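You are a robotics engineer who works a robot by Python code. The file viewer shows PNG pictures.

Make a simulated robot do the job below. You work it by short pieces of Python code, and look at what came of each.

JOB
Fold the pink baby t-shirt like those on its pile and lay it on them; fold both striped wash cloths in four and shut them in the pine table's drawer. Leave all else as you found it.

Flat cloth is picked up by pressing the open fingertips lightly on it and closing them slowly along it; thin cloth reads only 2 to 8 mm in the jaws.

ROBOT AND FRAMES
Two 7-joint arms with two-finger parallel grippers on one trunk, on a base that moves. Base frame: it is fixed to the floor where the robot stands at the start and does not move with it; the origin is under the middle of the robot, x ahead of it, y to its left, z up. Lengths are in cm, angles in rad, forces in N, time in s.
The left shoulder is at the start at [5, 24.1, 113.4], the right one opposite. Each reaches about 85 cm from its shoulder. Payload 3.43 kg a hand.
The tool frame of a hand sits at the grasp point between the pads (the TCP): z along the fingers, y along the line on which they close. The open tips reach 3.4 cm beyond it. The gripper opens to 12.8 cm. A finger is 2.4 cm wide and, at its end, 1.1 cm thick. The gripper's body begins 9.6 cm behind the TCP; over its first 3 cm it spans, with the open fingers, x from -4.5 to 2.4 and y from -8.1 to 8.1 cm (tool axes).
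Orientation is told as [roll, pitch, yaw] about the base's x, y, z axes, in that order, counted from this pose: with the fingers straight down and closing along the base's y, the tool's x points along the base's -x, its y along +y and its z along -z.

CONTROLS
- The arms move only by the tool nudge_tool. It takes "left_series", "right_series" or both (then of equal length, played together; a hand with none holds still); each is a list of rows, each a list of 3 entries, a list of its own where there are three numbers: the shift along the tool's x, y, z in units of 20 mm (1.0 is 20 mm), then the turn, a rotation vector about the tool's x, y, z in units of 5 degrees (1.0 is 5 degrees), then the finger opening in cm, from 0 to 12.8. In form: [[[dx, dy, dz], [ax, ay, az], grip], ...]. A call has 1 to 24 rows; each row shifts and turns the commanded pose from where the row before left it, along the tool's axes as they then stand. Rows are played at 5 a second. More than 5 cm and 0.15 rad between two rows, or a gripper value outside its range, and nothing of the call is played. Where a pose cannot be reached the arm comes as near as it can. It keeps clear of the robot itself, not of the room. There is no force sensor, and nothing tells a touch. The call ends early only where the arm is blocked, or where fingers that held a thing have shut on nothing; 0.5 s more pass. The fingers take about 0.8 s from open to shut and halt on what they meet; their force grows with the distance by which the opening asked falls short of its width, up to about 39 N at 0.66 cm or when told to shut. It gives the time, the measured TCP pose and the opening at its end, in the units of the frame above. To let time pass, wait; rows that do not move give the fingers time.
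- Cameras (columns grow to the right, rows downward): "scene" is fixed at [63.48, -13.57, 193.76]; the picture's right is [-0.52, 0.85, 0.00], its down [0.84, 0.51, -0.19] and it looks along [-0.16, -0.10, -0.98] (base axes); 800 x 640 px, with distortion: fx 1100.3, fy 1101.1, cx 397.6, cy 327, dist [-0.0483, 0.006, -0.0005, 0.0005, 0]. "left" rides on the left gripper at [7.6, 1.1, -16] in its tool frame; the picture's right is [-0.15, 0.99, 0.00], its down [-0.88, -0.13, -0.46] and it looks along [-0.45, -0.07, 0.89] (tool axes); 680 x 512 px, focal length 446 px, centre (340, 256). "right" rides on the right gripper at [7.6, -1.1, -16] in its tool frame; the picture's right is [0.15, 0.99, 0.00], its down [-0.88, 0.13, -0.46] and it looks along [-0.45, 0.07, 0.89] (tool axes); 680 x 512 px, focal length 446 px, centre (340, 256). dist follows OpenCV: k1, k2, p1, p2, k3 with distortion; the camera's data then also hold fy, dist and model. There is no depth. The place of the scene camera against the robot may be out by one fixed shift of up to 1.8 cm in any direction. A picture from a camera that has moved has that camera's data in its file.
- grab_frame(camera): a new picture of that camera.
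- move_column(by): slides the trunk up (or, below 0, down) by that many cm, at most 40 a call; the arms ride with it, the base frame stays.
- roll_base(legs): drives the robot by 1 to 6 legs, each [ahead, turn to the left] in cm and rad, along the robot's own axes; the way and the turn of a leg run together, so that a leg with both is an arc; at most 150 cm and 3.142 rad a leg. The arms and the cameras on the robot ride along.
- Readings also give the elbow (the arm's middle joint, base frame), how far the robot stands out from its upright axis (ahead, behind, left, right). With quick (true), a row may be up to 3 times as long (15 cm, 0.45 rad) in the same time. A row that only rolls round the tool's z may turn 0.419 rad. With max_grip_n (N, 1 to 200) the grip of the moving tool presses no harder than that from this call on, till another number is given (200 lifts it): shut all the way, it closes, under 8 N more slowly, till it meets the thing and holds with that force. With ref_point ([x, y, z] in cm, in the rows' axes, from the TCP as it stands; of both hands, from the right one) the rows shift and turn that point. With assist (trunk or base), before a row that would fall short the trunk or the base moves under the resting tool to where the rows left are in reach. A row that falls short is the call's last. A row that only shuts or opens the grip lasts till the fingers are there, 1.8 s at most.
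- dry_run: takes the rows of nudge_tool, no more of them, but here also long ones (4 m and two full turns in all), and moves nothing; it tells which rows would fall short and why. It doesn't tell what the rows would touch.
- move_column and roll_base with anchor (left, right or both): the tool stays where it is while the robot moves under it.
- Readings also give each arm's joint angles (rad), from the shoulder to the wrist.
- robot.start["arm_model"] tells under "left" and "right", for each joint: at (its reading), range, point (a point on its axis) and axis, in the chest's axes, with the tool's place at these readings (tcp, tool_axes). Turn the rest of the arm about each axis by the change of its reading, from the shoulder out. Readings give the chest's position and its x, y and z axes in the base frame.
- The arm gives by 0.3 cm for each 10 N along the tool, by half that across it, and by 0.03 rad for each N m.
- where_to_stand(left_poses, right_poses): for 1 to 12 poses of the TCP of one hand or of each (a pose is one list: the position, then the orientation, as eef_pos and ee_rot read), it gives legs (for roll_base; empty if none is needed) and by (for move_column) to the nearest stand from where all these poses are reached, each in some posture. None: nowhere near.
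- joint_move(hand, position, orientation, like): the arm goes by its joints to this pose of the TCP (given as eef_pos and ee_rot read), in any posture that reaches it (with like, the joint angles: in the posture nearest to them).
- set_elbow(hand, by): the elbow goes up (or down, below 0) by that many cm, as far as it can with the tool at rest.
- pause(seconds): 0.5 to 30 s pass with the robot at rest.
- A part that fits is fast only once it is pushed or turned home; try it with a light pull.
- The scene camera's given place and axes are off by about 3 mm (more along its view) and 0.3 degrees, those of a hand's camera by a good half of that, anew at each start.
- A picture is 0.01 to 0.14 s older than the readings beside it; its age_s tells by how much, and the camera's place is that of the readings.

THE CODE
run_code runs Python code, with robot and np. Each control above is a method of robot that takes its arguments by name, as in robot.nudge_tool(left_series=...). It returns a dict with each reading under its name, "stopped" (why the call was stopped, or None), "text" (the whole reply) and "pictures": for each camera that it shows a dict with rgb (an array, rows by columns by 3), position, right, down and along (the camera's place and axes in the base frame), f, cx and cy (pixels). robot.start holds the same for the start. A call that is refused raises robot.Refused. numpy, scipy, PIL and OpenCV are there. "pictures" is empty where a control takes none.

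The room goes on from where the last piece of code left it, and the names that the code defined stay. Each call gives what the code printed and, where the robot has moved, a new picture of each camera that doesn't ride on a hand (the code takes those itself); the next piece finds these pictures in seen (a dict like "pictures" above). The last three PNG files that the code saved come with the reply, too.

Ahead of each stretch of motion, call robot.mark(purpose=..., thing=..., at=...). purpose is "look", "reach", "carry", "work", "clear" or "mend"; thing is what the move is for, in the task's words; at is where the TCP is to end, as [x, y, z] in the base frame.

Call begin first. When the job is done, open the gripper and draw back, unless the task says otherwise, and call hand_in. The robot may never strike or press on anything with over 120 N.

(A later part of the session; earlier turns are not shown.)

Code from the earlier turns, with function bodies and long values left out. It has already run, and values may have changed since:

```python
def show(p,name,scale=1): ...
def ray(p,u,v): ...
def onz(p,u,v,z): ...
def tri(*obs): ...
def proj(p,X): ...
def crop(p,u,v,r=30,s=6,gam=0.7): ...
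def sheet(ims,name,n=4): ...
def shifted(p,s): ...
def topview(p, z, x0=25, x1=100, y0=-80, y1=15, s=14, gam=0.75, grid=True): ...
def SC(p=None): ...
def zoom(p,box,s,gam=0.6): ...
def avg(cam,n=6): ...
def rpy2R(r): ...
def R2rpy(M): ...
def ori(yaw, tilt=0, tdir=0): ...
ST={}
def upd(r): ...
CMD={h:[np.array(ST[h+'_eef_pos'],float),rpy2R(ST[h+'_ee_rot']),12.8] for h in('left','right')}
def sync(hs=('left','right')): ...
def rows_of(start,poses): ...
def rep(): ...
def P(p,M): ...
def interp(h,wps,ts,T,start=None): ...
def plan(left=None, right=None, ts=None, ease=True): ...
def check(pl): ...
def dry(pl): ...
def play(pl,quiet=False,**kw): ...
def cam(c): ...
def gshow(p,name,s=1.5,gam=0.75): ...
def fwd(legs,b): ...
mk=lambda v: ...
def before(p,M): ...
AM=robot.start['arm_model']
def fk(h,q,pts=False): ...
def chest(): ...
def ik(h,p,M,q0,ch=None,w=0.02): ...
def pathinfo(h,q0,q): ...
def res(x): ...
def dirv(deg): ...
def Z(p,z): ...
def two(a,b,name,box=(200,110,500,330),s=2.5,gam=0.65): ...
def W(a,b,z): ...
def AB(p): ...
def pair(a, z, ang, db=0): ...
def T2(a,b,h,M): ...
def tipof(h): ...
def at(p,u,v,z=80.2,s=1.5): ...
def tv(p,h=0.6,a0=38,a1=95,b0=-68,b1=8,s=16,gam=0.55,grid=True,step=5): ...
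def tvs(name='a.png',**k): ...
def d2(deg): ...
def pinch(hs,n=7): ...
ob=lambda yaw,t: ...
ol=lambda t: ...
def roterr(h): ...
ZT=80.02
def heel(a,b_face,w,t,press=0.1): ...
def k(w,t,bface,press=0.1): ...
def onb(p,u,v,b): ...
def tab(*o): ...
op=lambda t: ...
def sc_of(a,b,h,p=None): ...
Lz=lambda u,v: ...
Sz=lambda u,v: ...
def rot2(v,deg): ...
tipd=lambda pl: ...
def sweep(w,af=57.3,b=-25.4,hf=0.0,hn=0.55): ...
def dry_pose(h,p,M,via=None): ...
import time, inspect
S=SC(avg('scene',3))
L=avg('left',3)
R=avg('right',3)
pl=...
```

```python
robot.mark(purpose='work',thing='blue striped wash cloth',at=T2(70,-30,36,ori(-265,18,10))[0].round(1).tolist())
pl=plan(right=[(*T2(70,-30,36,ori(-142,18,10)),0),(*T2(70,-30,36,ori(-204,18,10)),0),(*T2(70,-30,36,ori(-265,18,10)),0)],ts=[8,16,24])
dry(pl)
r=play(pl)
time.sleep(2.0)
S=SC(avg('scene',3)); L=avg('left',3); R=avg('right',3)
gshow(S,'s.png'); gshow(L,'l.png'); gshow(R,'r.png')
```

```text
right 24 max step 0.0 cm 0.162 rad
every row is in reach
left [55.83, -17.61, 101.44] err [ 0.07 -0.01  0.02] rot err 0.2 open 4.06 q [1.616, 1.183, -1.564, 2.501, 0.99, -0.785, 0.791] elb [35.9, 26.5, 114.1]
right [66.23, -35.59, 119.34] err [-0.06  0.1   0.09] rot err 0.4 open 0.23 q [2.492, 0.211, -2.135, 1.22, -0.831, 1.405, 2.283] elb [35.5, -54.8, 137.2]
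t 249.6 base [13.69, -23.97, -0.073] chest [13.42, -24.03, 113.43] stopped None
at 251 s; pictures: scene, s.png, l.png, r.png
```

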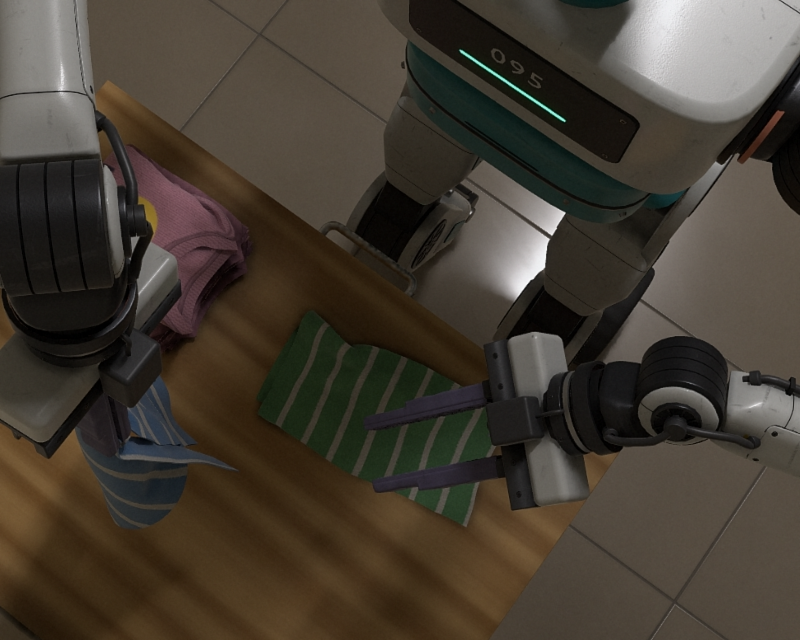

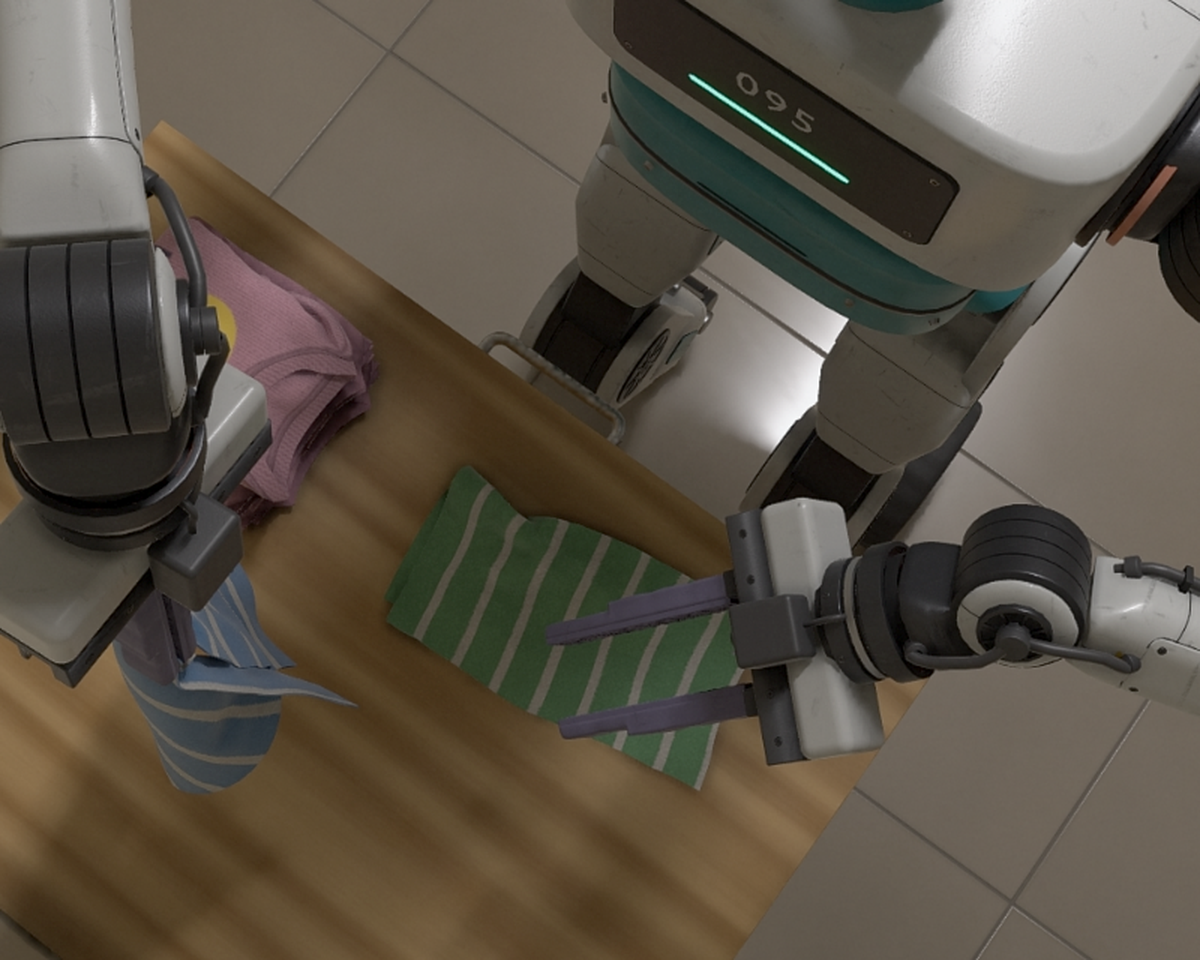

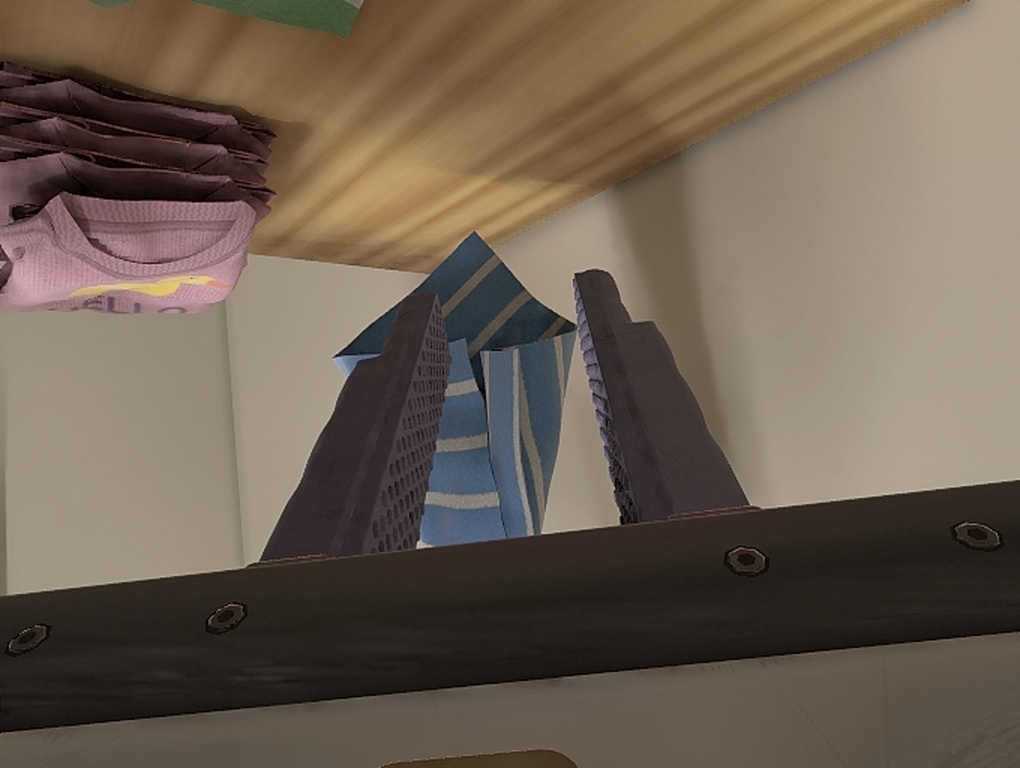

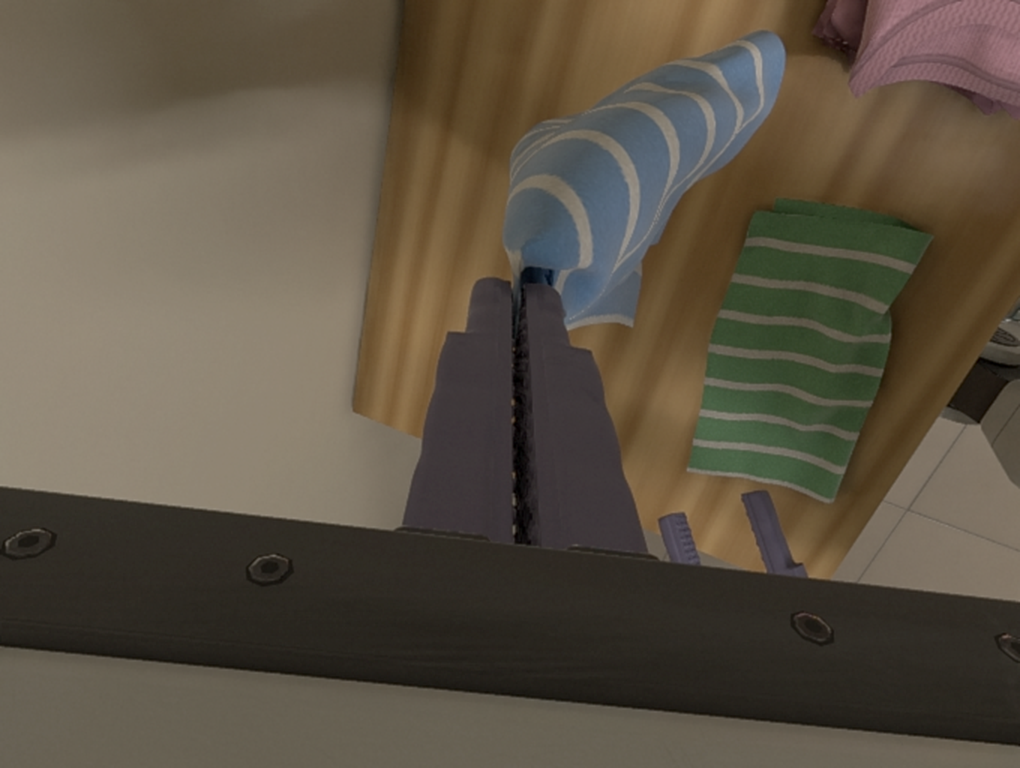

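```python
time.sleep(2.3)
S=SC(avg('scene',2)); L=avg('left',2); R=avg('right',2)
zoom(S,(70,380,270,540),5,0.6).save('a.png'); zoom(L,(210,140,410,380),4,0.6).save('b.png'); zoom(R,(320,100,480,240),6,0.6).save('c.png')
```

```text
at 251 s; pictures: a.png, b.png, c.png
```

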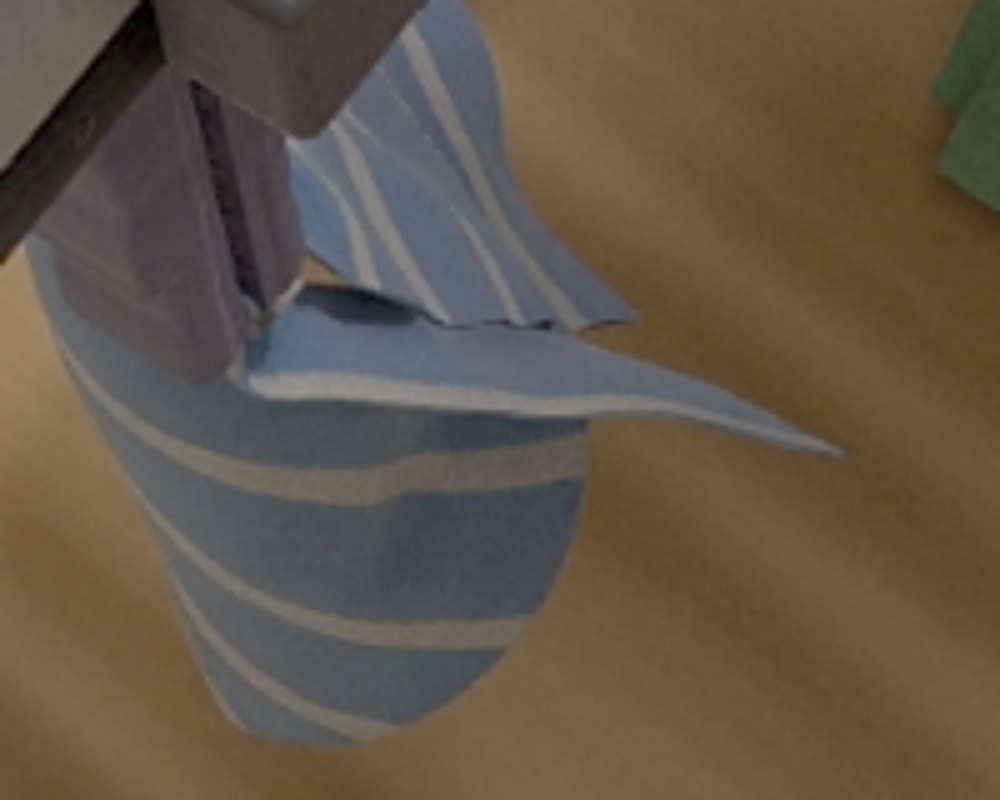

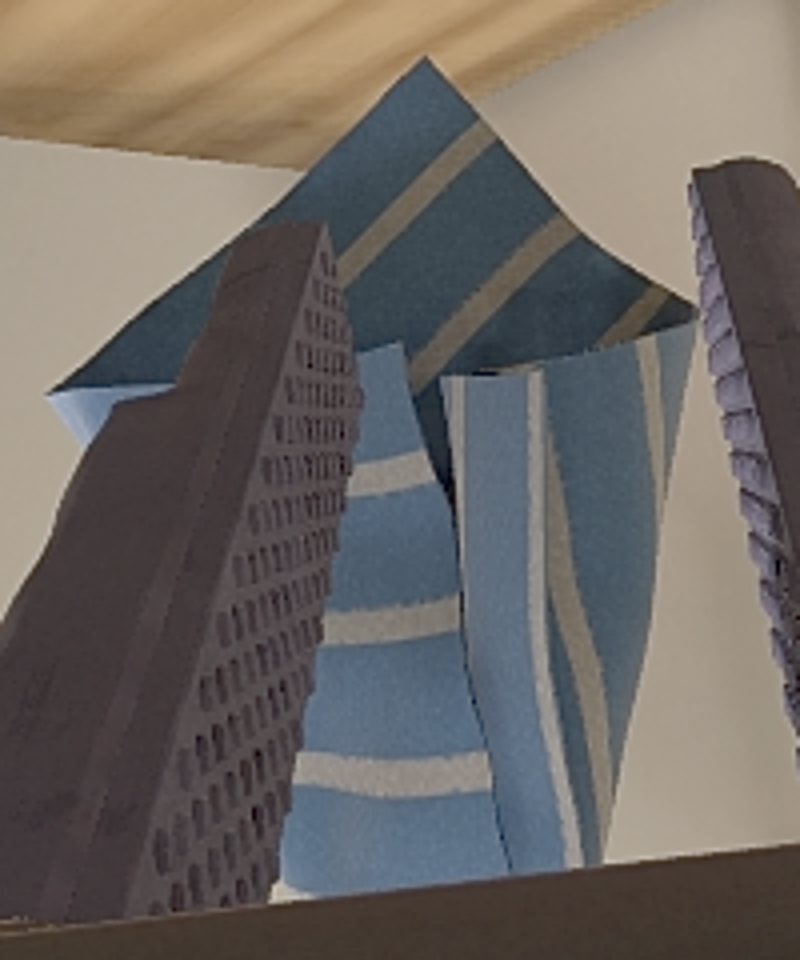

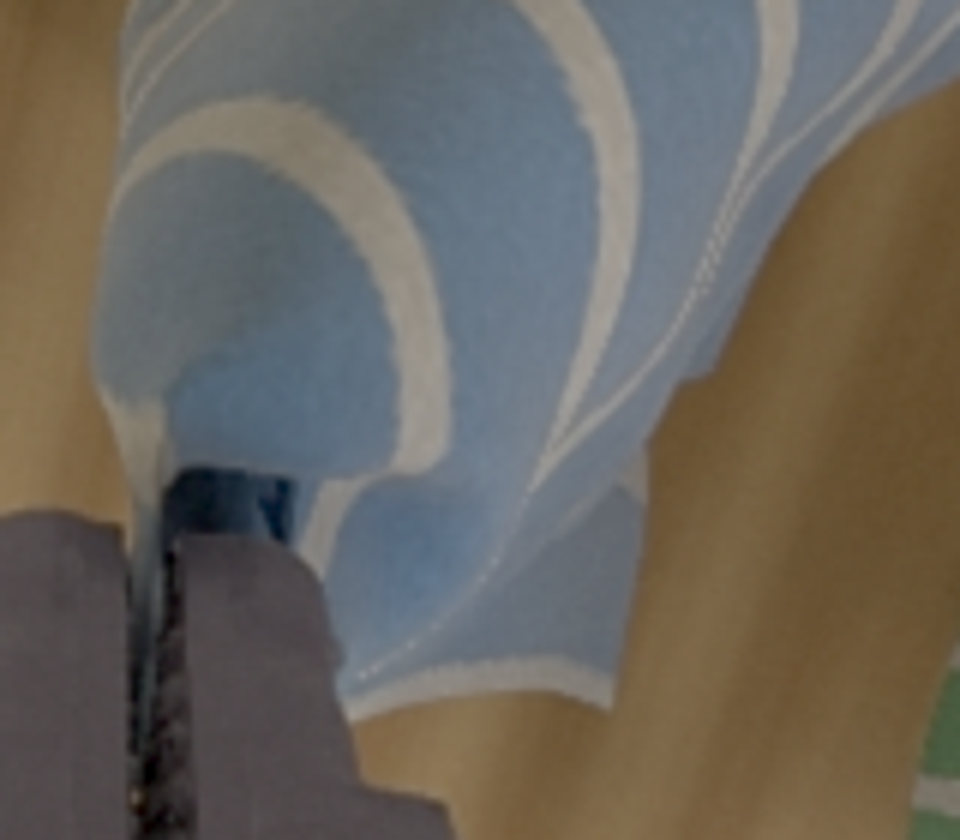

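```python
print('C1',tab((S,238.6,471),(L,345.8,232.8),(R,421.8,218)), tab((L,345.8,232.8),(R,421.8,218)), tab((S,238.6,471),(L,345.8,232.8)))
print('st1',tab((L,322.5,234.5),(R,425.8,180)))
print('C2',tab((S,197.6,443.8),(L,310.3,225.8),(R,438.7,162.5)), tab((S,197.6,443.8),(L,310.3,225.8)))
print('bottom', [AB(onz(L,316.3,154.5,ZT+h)).round(1) for h in (4,5,6)])
# hem curve: intersect left rays with the scene's hem polyline
hemS=np.array([(843,455),(780,437),(700,410),(650,405),(560,408),(450,402),(350,390),(260,385)])/5+[70,380]
hemL=np.array([(543,371),(545,450),(547,550),(550,650),(562,750),(582,850)])/4+[210,140]
from scipy.interpolate import interp1d
tt=np.linspace(0,len(hemS)-1,200); HS=interp1d(np.arange(len(hemS)),hemS,axis=0)(tt)
for u,v in hemL:
    best=min(((tri((S,*s),(L,u,v))) for s in HS), key=lambda x: np.max(np.abs(x[1])))
    print((AB(best[0])-[0,0,ZT]).round(1),best[1])
print(AB(np.array(L['position']))-[0,0,ZT])
```

```text
C1 ([67.0, -23.6, 18.4], [0.14, 0.14, 0.16]) ([67.0, -23.7, 18.4], [0.12, 0.12]) ([66.9, -23.5, 18.5], [0.06, 0.06])
st1 ([67.7, -27.0, 17.9], [0.05, 0.05])
C2 ([67.3, -28.2, 16.8], [0.14, 0.16, 0.19]) ([67.2, -28.0, 16.9], [0.08, 0.08])
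bottom [array([ 80.4, -41.9,  84. ]), array([ 78.7, -39.8,  85. ]), array([ 77. , -37.7,  86. ])]
[ 66.9 -23.5  18.5] [0.06, 0.06]
[ 66.9 -23.6  19.9] [0.0, 0.0]
[ 67.2 -24.2  21.7] [0.0, 0.0]
[ 67.3 -24.6  23.5] [0.0, 0.0]
[ 67.4 -24.7  25.3] [0.0, 0.0]
[ 67.3 -24.5  27.1] [0.0, 0.0]
[45.48  0.18 24.1 ]
at 251 s; pictures: none, as the robot has not moved
```

```python
print('st2',tab((S,187.6,471),(L,371,226)))
ML=ori(-77,80,-77)
d=np.array([np.sin(np.radians(80))*np.cos(np.radians(-77)),np.sin(np.radians(80))*np.sin(np.radians(-77)),-np.cos(np.radians(80))])
G=np.array([67.56,-26.4,19.5]); pre=G-6.0*d
print(pre)
pl=plan(left=[(*T2(*pre,ML),3.8)],ts=[8])
dry(pl)
robot.mark(purpose='reach',thing='blue striped wash cloth',at=T2(*G,ML)[0].round(1).tolist())
r=play(pl)
S=SC(avg('scene',2)); L=avg('left',2); R=avg('right',2)
zoom(S,(70,380,370,560),3,0.6).save('a.png'); gshow(L,'b.png'); zoom(R,(320,100,560,340),4,0.6).save('c.png')
```

```text
st2 ([70.4, -26.2, 17.6], [1.38, 1.38])
[ 66.23079875 -20.64259684  20.54188907]
left 8 max step 1.4 cm 0.103 rad
every row is in reach
left [63.96, -22.62, 101.22] err [0.11 0.02 0.07] rot err 0.3 open 3.74 q [1.059, 0.932, -1.168, 1.789, 2.463, -0.602, -1.225] elb [39.8, 22.0, 104.6]
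right [66.22, -35.6, 119.35] err [-0.07  0.09  0.1 ] rot err 0.4 open 0.23 q [2.492, 0.215, -2.136, 1.23, -0.834, 1.398, 2.285] elb [35.5, -54.9, 137.51]
t 253.0 base [13.69, -23.96, -0.073] chest [13.42, -24.01, 113.72] stopped None
at 253 s; pictures: scene, a.png, b.png, c.png
```

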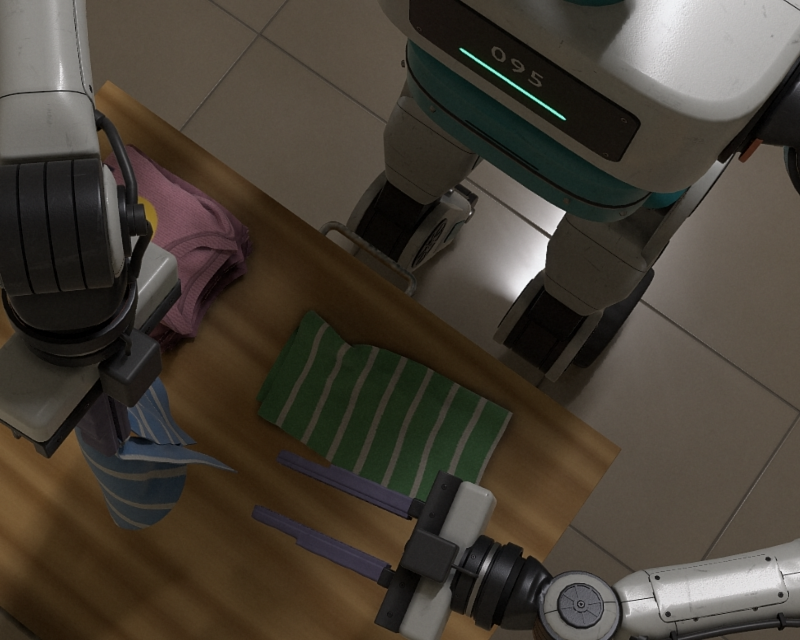

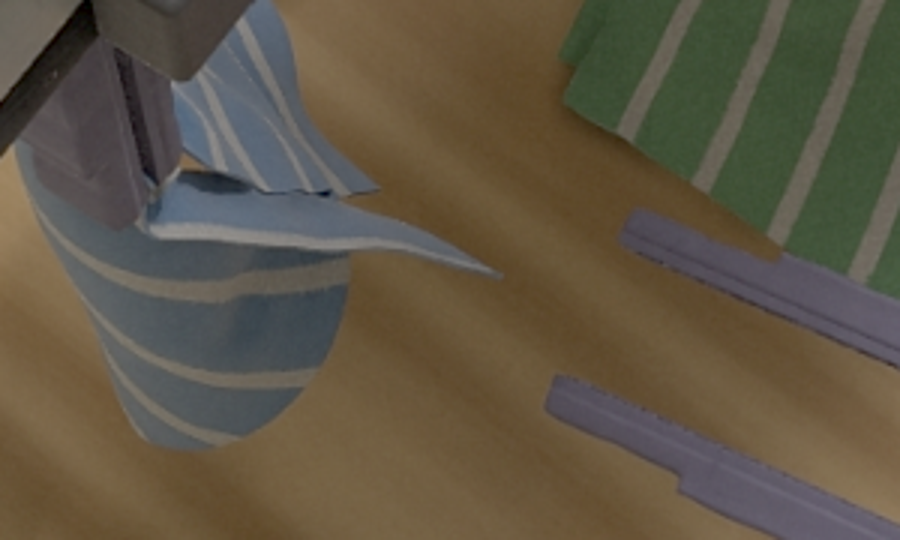

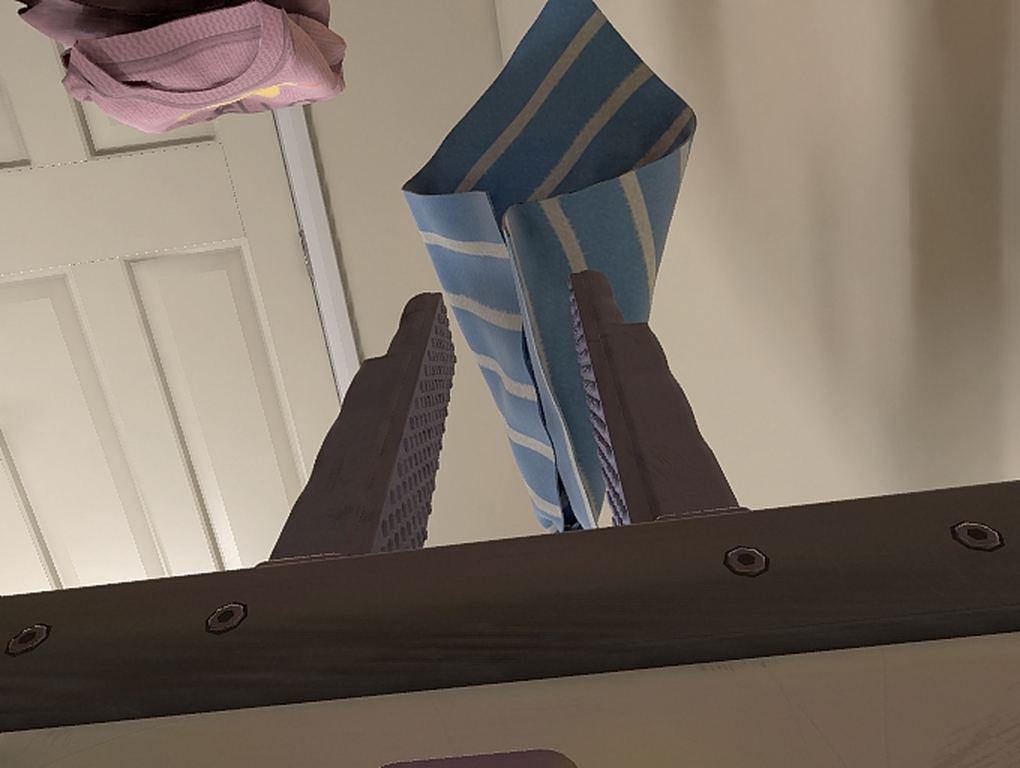

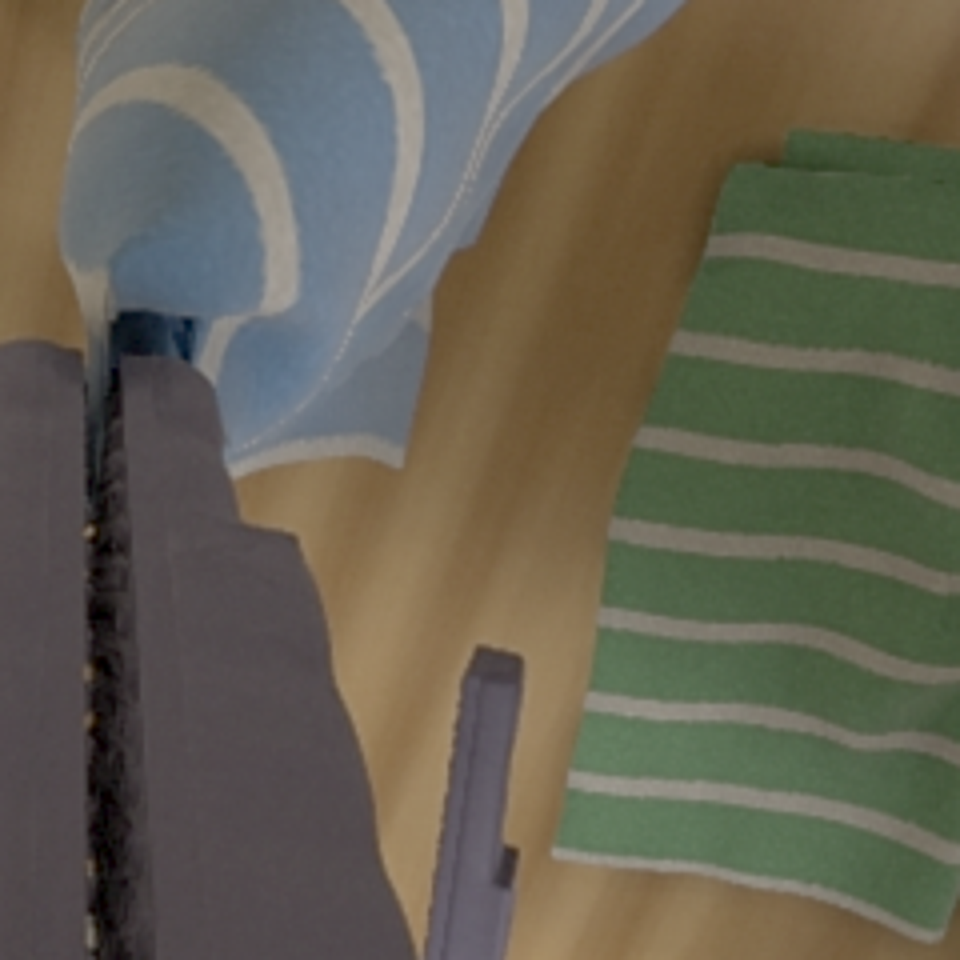

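```python
G=np.array([67.45,-26.3,19.55])
pl=plan(left=[(*T2(*G,ML),3.0)],ts=[5])
r=play(pl,quiet=True)
r=pinch(['left'],6); rep()
S=SC(avg('scene',2)); L=avg('left',2); R=avg('right',2)
zoom(S,(70,380,370,560),3,0.6).save('a.png'); gshow(L,'b.png'); zoom(R,(320,100,560,340),4,0.6).save('c.png')
print(AM['left']['range'])
pl=plan(left=[(*T2(67.5,-18,22,ori(-85,42,-68)),0),(*T2(68,-13.5,25,ori(-90,12,-20)),0)],right=[(*T2(69,-31,31,ori(-268,16,10)),0),(*T2(68,-31,25,ori(-270,12,10)),0)],ts=[8,16])
dry(pl)
```

```text
left [64.63, -28.37, 100.19] err [0.03 0.01 0.03] rot err 0.2 open 0.2 q [1.098, 0.778, -1.237, 1.742, 2.346, -0.499, -1.134] elb [42.9, 18.4, 103.7]
right [66.23, -35.6, 119.34] err [-0.06  0.09  0.09] rot err 0.4 open 0.23 q [2.492, 0.215, -2.136, 1.23, -0.834, 1.398, 2.285] elb [35.5, -54.9, 137.51]
t 257.4 base [13.69, -23.97, -0.073] chest [13.42, -24.02, 113.72] stopped None
[[-1.15192, 2.96706], [-0.40143, 2.56563], [-2.56563, 2.56563], [0.03491, 2.51327], [-2.86234, 2.86234], [-2.00713, 2.00713], [-3.00197, 3.00197]]
left 16 max step 1.2 cm 0.106 rad
right 16 max step 0.8 cm 0.012 rad
every row is in reach
at 257 s; pictures: scene, a.png, b.png, c.png
```

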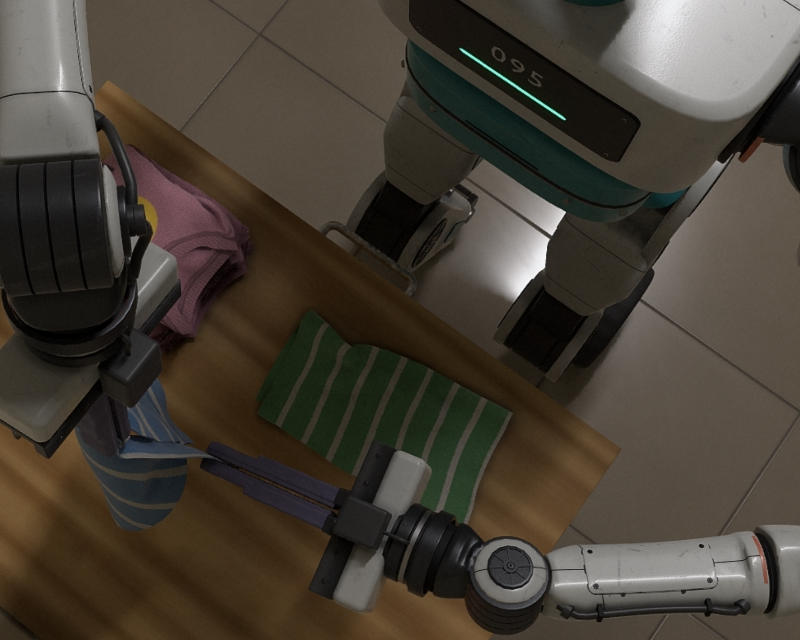

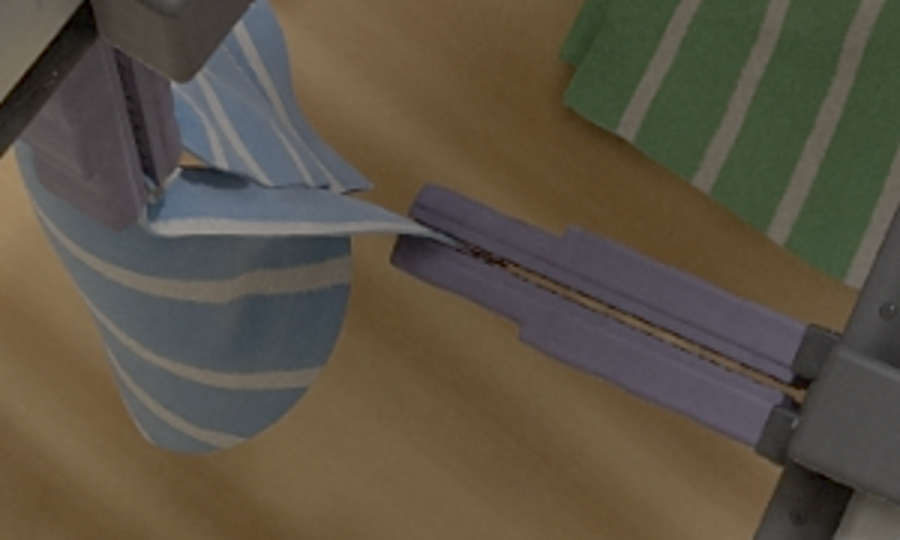

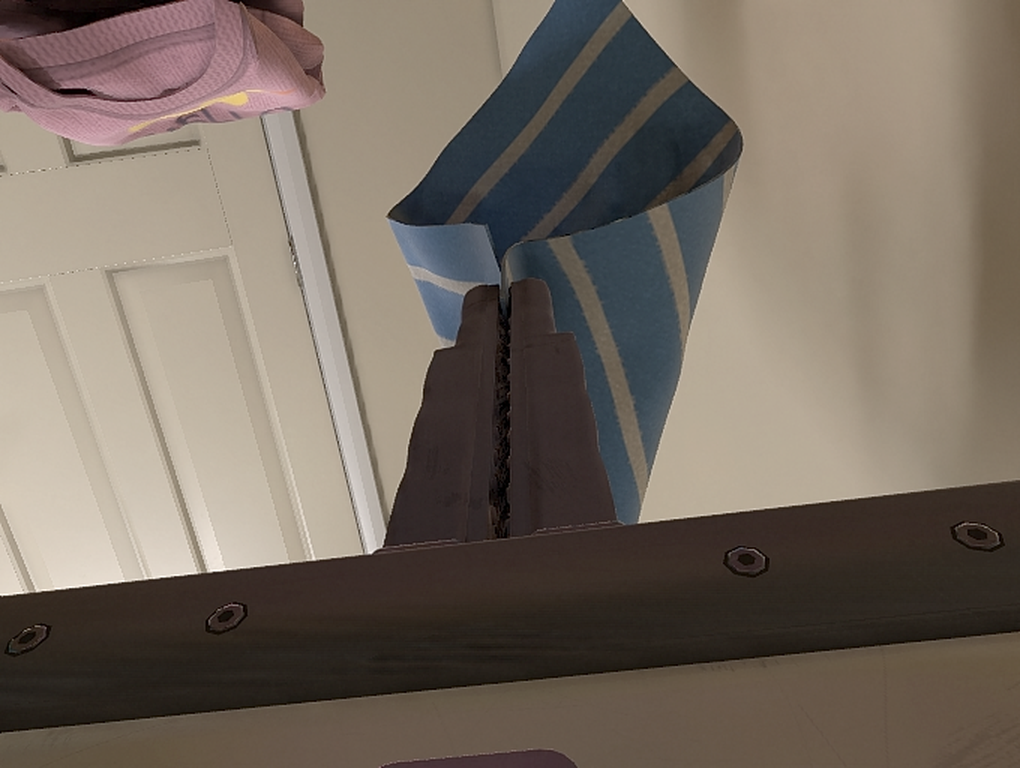

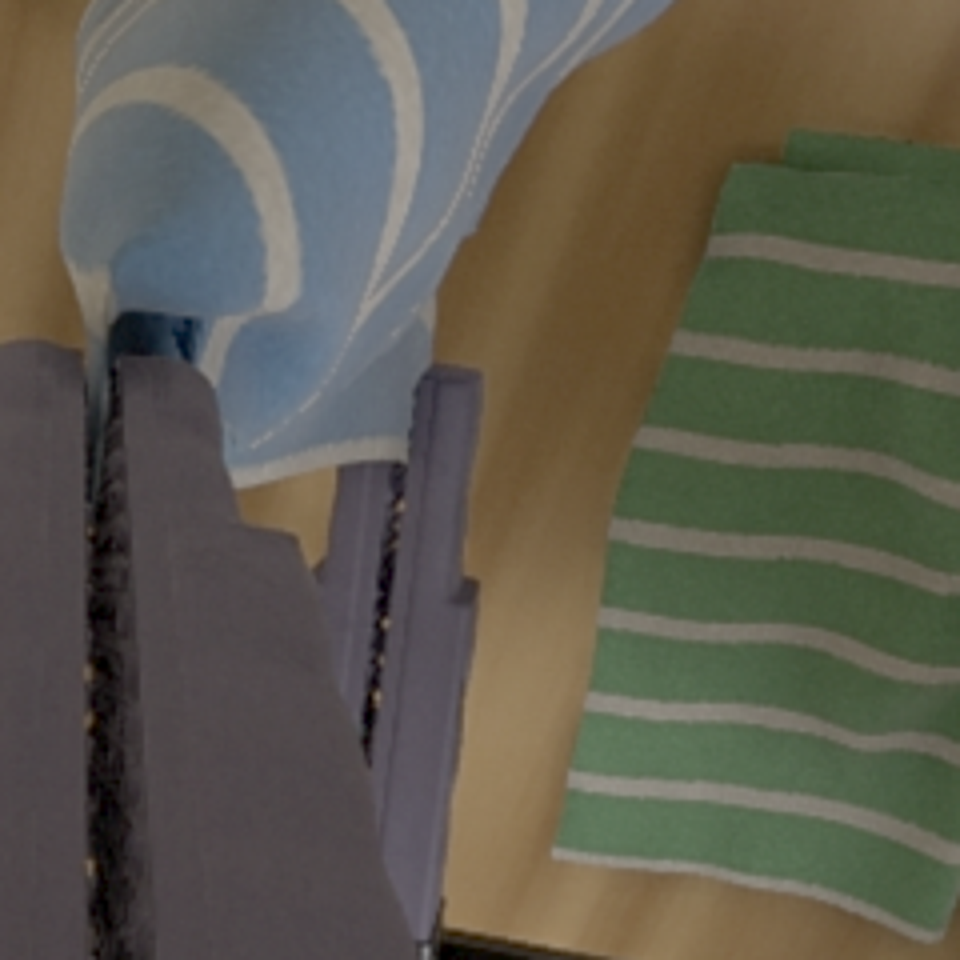

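```python
pl=plan(left=[(*T2(67.7,-18.5,22.5,ori(-85,42,-70)),0),(*T2(68,-14,26,ori(-90,10,-15)),0)],right=[(*T2(69,-30.7,31.5,ori(-268,15,10)),0),(*T2(68,-31,26,ori(-270,10,10)),0)],ts=[8,16])
dry(pl); print(tipd(pl))
robot.mark(purpose='work',thing='blue striped wash cloth',at=pl['left'][-1][0].round(1).tolist())
r=play(pl)
time.sleep(1.0)
S=SC(avg('scene',2)); L=avg('left',2); R=avg('right',2)
zoom(S,(30,340,430,640),3,0.6).save('a.png'); gshow(L,'b.png'); gshow(R,'c.png')
```

```text
left 16 max step 1.1 cm 0.105 rad
right 16 max step 0.8 cm 0.014 rad
every row is in reach
[16.7, 16.3, 15.9, 15.7, 15.5, 15.3, 15.3, 15.2, 15.2, 15.4, 15.6, 15.9, 16.2, 16.5, 16.8, 17.0]
left [66.2, -19.47, 109.52] err [ 0.12 -0.19  0.15] rot err 0.4 open 0.2 q [2.096, 0.38, -1.735, 1.388, 1.929, -1.56, -0.586] elb [46.6, 7.31, 128.1]
right [64.6, -36.19, 109.47] err [-0.07  0.29  0.1 ] rot err 0.6 open 0.23 q [2.393, 0.251, -2.197, 1.4, -0.834, 1.297, 2.421] elb [37.6, -56.2, 135.0]
t 261.1 base [13.69, -23.97, -0.073] chest [13.43, -24.02, 113.53] stopped None
at 262 s; pictures: scene, a.png, b.png, c.png
```

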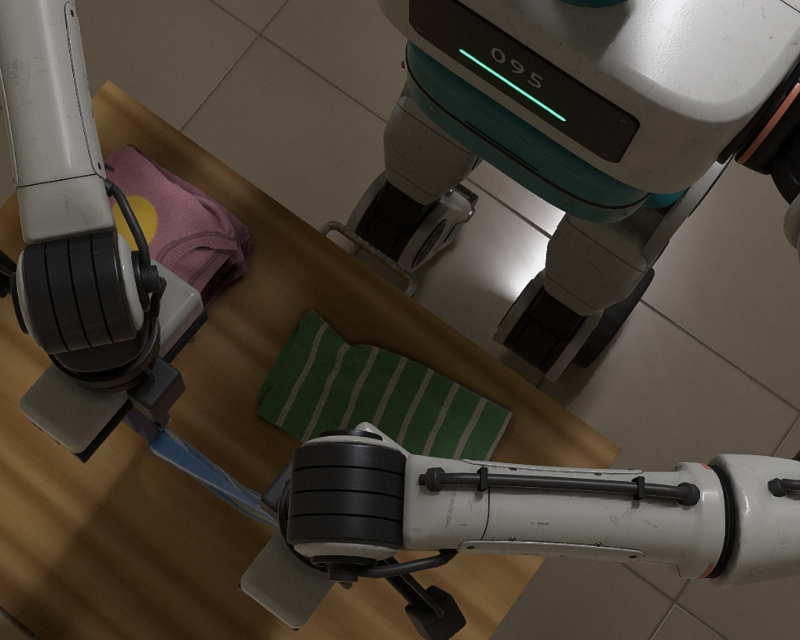

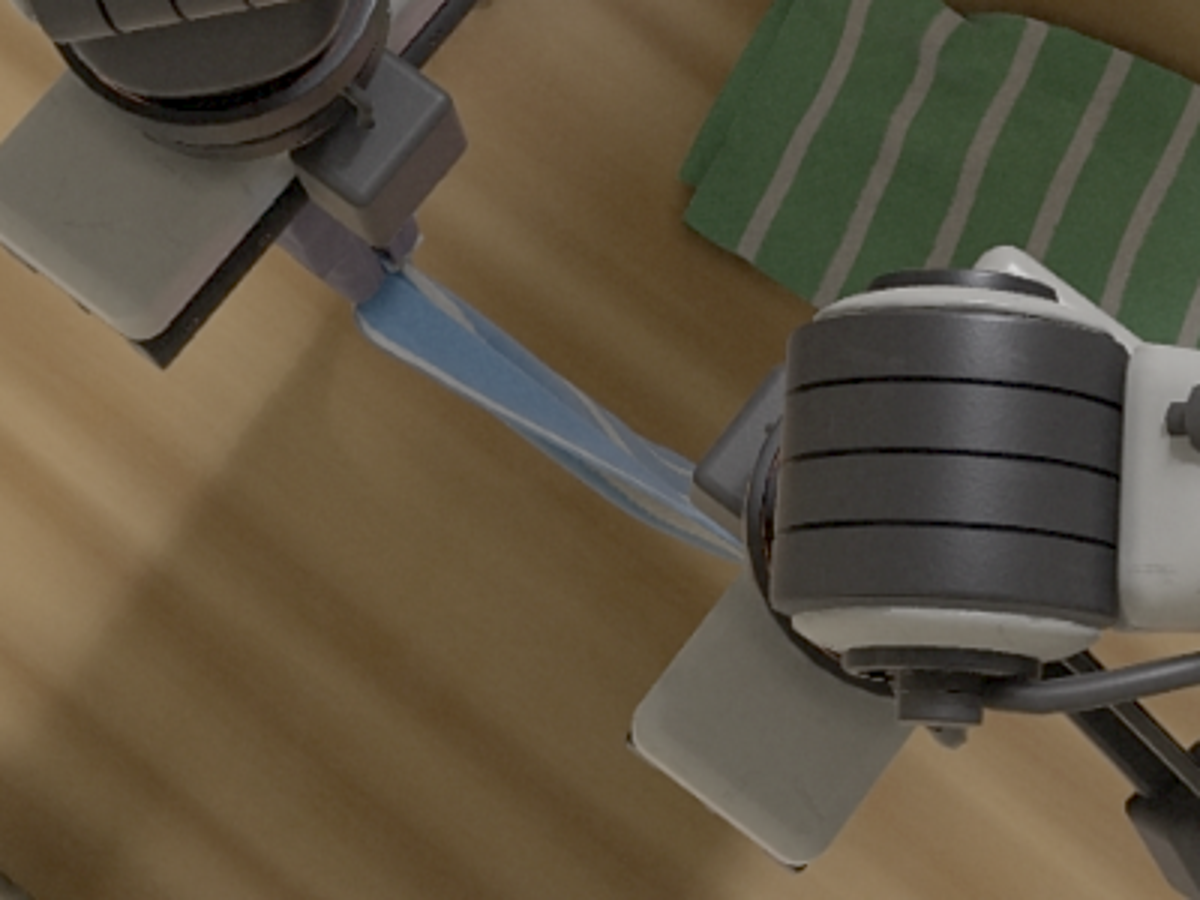

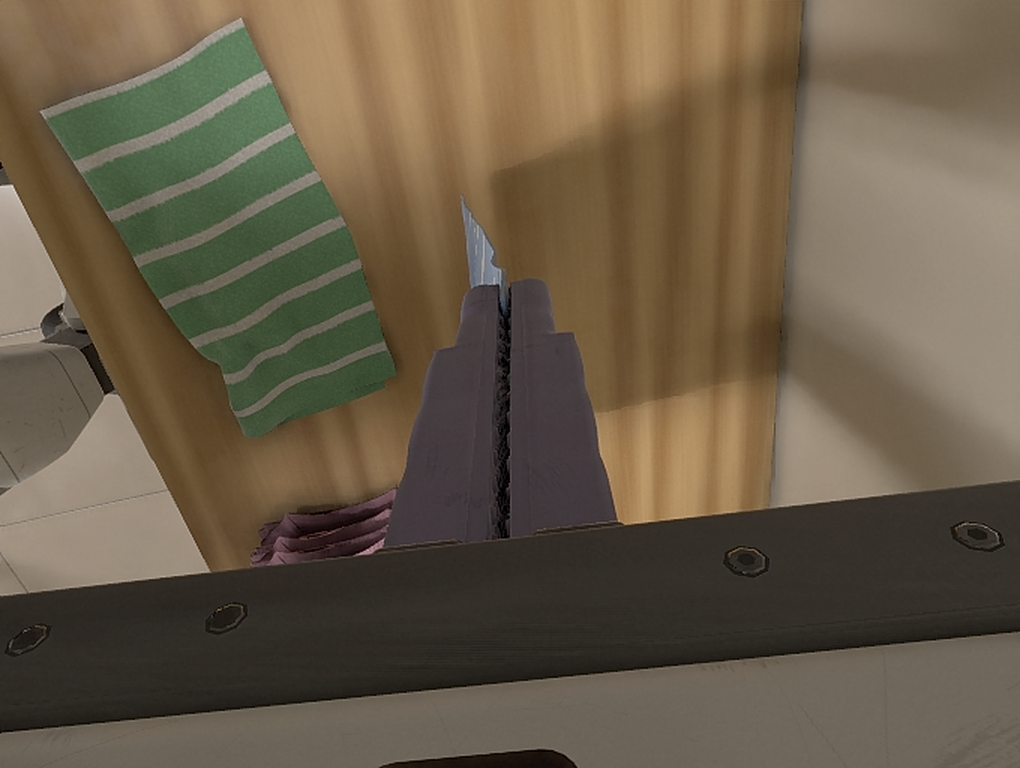

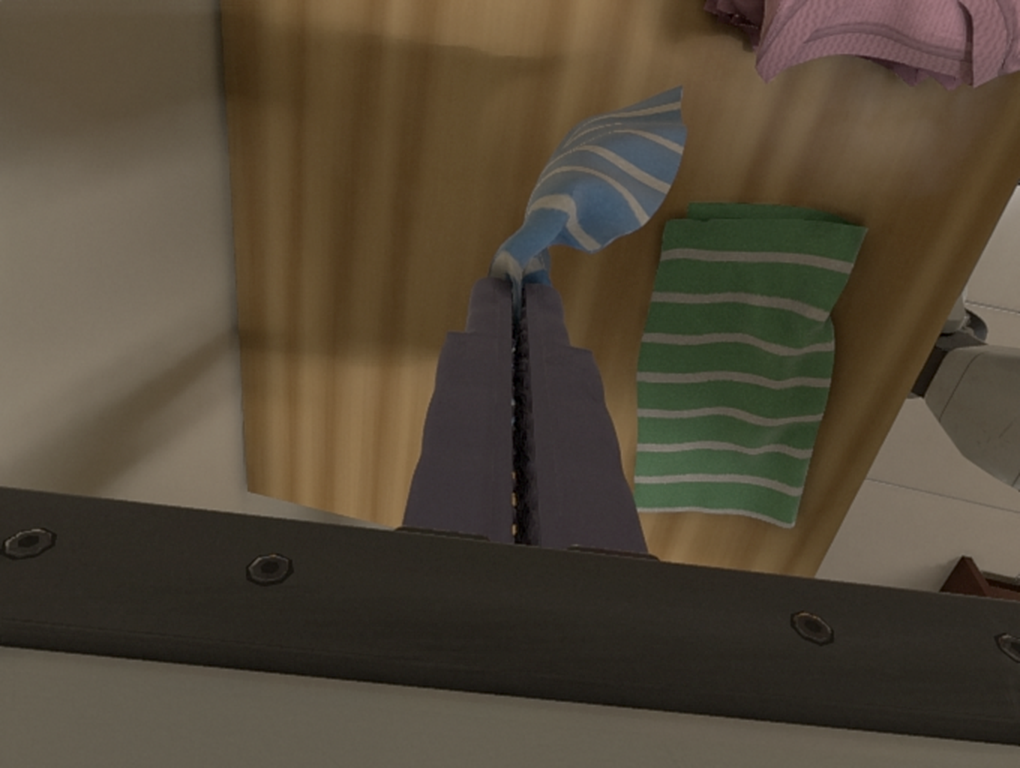

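```python
def mk(yl,tl,tdl,Lp,yr,tr,tdr,dn=55,rad=16.2):
    az=np.radians(yl)
    Rp=np.array(Lp)+rad*np.array([np.cos(np.radians(dn))*np.cos(az),np.cos(np.radians(dn))*np.sin(az),-np.sin(np.radians(dn))])
    Lm=(np.array(Lp)+[68,-14,26])/2; azm=np.radians((yl-90)/2)
    Rm=Lm+rad*np.array([np.cos(np.radians(dn/2))*np.cos(azm),np.cos(np.radians(dn/2))*np.sin(azm),-np.sin(np.radians(dn/2))])
    print(Rm.round(1),Rp.round(1))
    return plan(left=[(*T2(*Lm,ori((yl-90)/2,tl/2+2,tdl-15)),0),(*T2(*Lp,ori(yl,tl,tdl)),0)],
                right=[(*T2(*Rm,ori((yr-270)/2,tr/2+2,tdr)),0),(*T2(*Rp,ori(yr,tr,tdr)),0)],ts=[7,14])
pl=mk(-125,35,55,(74,-14,36.5),-305,60,55); dry(pl); print(tipd(pl))
print(ST['trunk travel left (down, up)'])
for h in pl:
    q=np.array(ST[h+'_joint angles'])
    for p,M,g in pl[h][1::2]:
        q,e=ik(h,p,M,q); print(h,q.round(2),round(e,2))
```

```text
[ 66.7 -27.7  23.8] [ 68.7 -21.6  23.2]
left 14 max step 1.0 cm 0.076 rad
right 14 max step 0.9 cm 0.098 rad
every row is in reach
[16.8, 16.7, 16.5, 16.3, 16.2, 16.2, 16.2, 16.2, 16.2, 16.1, 16.1, 16.1, 16.2, 16.2]
[-30.6, 9.5]
left [ 2.12  0.32 -1.75  1.33  1.91 -1.61 -0.66] 0.0
left [ 2.14  0.25 -1.76  1.25  1.88 -1.67 -0.77] 0.0
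left [ 2.17  0.17 -1.78  1.16  1.85 -1.73 -0.9 ] 0.0
left [ 2.19  0.08 -1.8   1.04  1.8  -1.78 -1.06] 0.0
left [ 2.2  -0.02 -1.84  0.91  1.76 -1.84 -1.22] 0.0
left [ 2.21 -0.11 -1.87  0.8   1.72 -1.87 -1.37] 0.0
left [ 2.21 -0.17 -1.9   0.71  1.68 -1.88 -1.49] 0.0
right [ 2.41  0.33 -2.2   1.5  -0.83  1.19  2.5 ] 0.0
right [ 2.42  0.42 -2.21  1.62 -0.83  1.04  2.6 ] 0.0
right [ 2.42  0.51 -2.24  1.75 -0.85  0.86  2.71] 0.0
right [ 2.42  0.58 -2.28  1.86 -0.89  0.64  2.82] 0.0
right [ 2.42  0.61 -2.35  1.95 -0.93  0.39  2.93] 0.0
right [ 2.44  0.56 -2.46  2.01 -0.89  0.11  2.98] 0.0
right [ 2.43  0.5  -2.52  2.03 -0.81 -0.11  2.98] 0.0
at 262 s; pictures: scene
```

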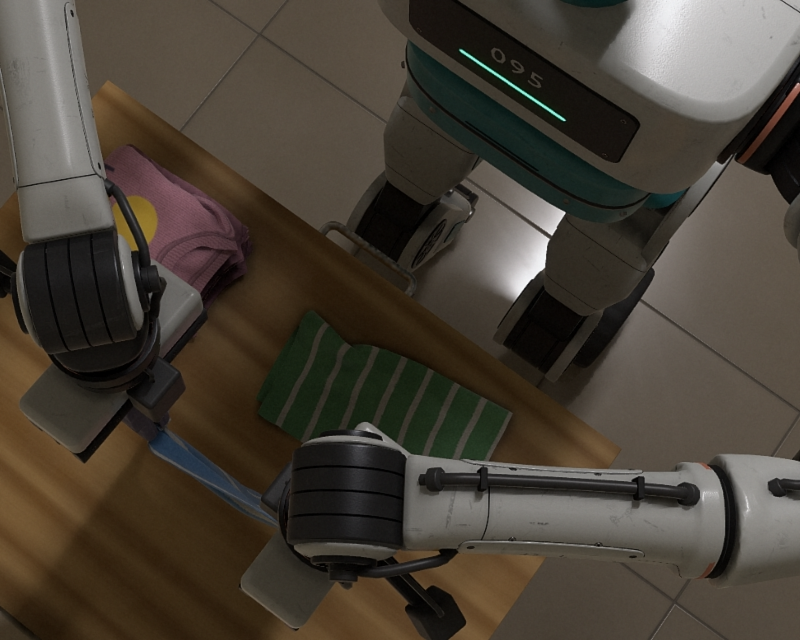

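```python
pl=mk(-120,33,58,(71.5,-13,36.5),-295,52,63); dry(pl); print(tipd(pl))
for h in pl:
    q=np.array(ST[h+'_joint angles'])
    for p,M,g in pl[h][1::2]:
        q,e=ik(h,p,M,q)
    print(h,q.round(2),round(e,2))
robot.mark(purpose='mend',thing='blue striped wash cloth',at=pl['right'][-1][0].round(1).tolist())
r=play(pl)
if not r['stopped']:
    p,M,_=CMD['right']
    r=play(plan(right=[(p,M,3.8)],ts=[3],ease=False),quiet=True)
    pl=plan(right=[(*T2(63.5,-28.5,22,ori(-295,68,65)),3.8)],ts=[7]); dry(pl)
    r=play(pl)
    time.sleep(2.2)
S=SC(avg('scene',2)); L=avg('left',2); R=avg('right',2)
gshow(L,'b.png'); gshow(R,'c.png')
```

```text
[ 66.  -27.4  23.8] [ 66.9 -21.   23.2]
left 14 max step 0.9 cm 0.068 rad
right 14 max step 0.9 cm 0.082 rad
every row is in reach
[16.8, 16.7, 16.5, 16.4, 16.3, 16.2, 16.2, 16.2, 16.1, 16.1, 16.1, 16.1, 16.2, 16.2]
left [ 2.24 -0.09 -1.87  0.86  1.73 -1.92 -1.34] 0.0
right [ 2.31  0.6  -2.28  1.93 -0.85  0.29  2.85] 0.0
left [69.12, -20.31, 119.37] err [ 0.02 -0.06 -0.  ] rot err 0.3 open 0.2 q [2.239, -0.089, -1.859, 0.859, 1.712, -1.925, -1.34] elb [44.3, -6.9, 132.0]
right [63.43, -28.53, 105.51] err [-0.09  0.16  0.17] rot err 0.5 open 0.23 q [2.295, 0.609, -2.258, 1.937, -0.873, 0.29, 2.868] elb [35.8, -66.5, 129.9]
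t 265.3 base [13.69, -23.97, -0.073] chest [13.42, -24.02, 113.45] stopped None
right 7 max step 1.5 cm 0.048 rad
every row is in reach
left [69.12, -20.3, 119.4] err [ 0.02 -0.05  0.03] rot err 0.2 open 0.2 q [2.239, -0.089, -1.859, 0.859, 1.712, -1.927, -1.34] elb [44.3, -6.9, 132.0]
right [59.44, -36.2, 103.38] err [0.03 0.1  0.09] rot err 0.4 open 3.74 q [1.936, 1.136, -2.039, 2.145, -0.853, 0.241, 2.429] elb [28.4, -76.8, 117.8]
t 268.5 base [13.69, -23.97, -0.073] chest [13.42, -24.03, 113.45] stopped None
at 270 s; pictures: scene, b.png, c.png
```

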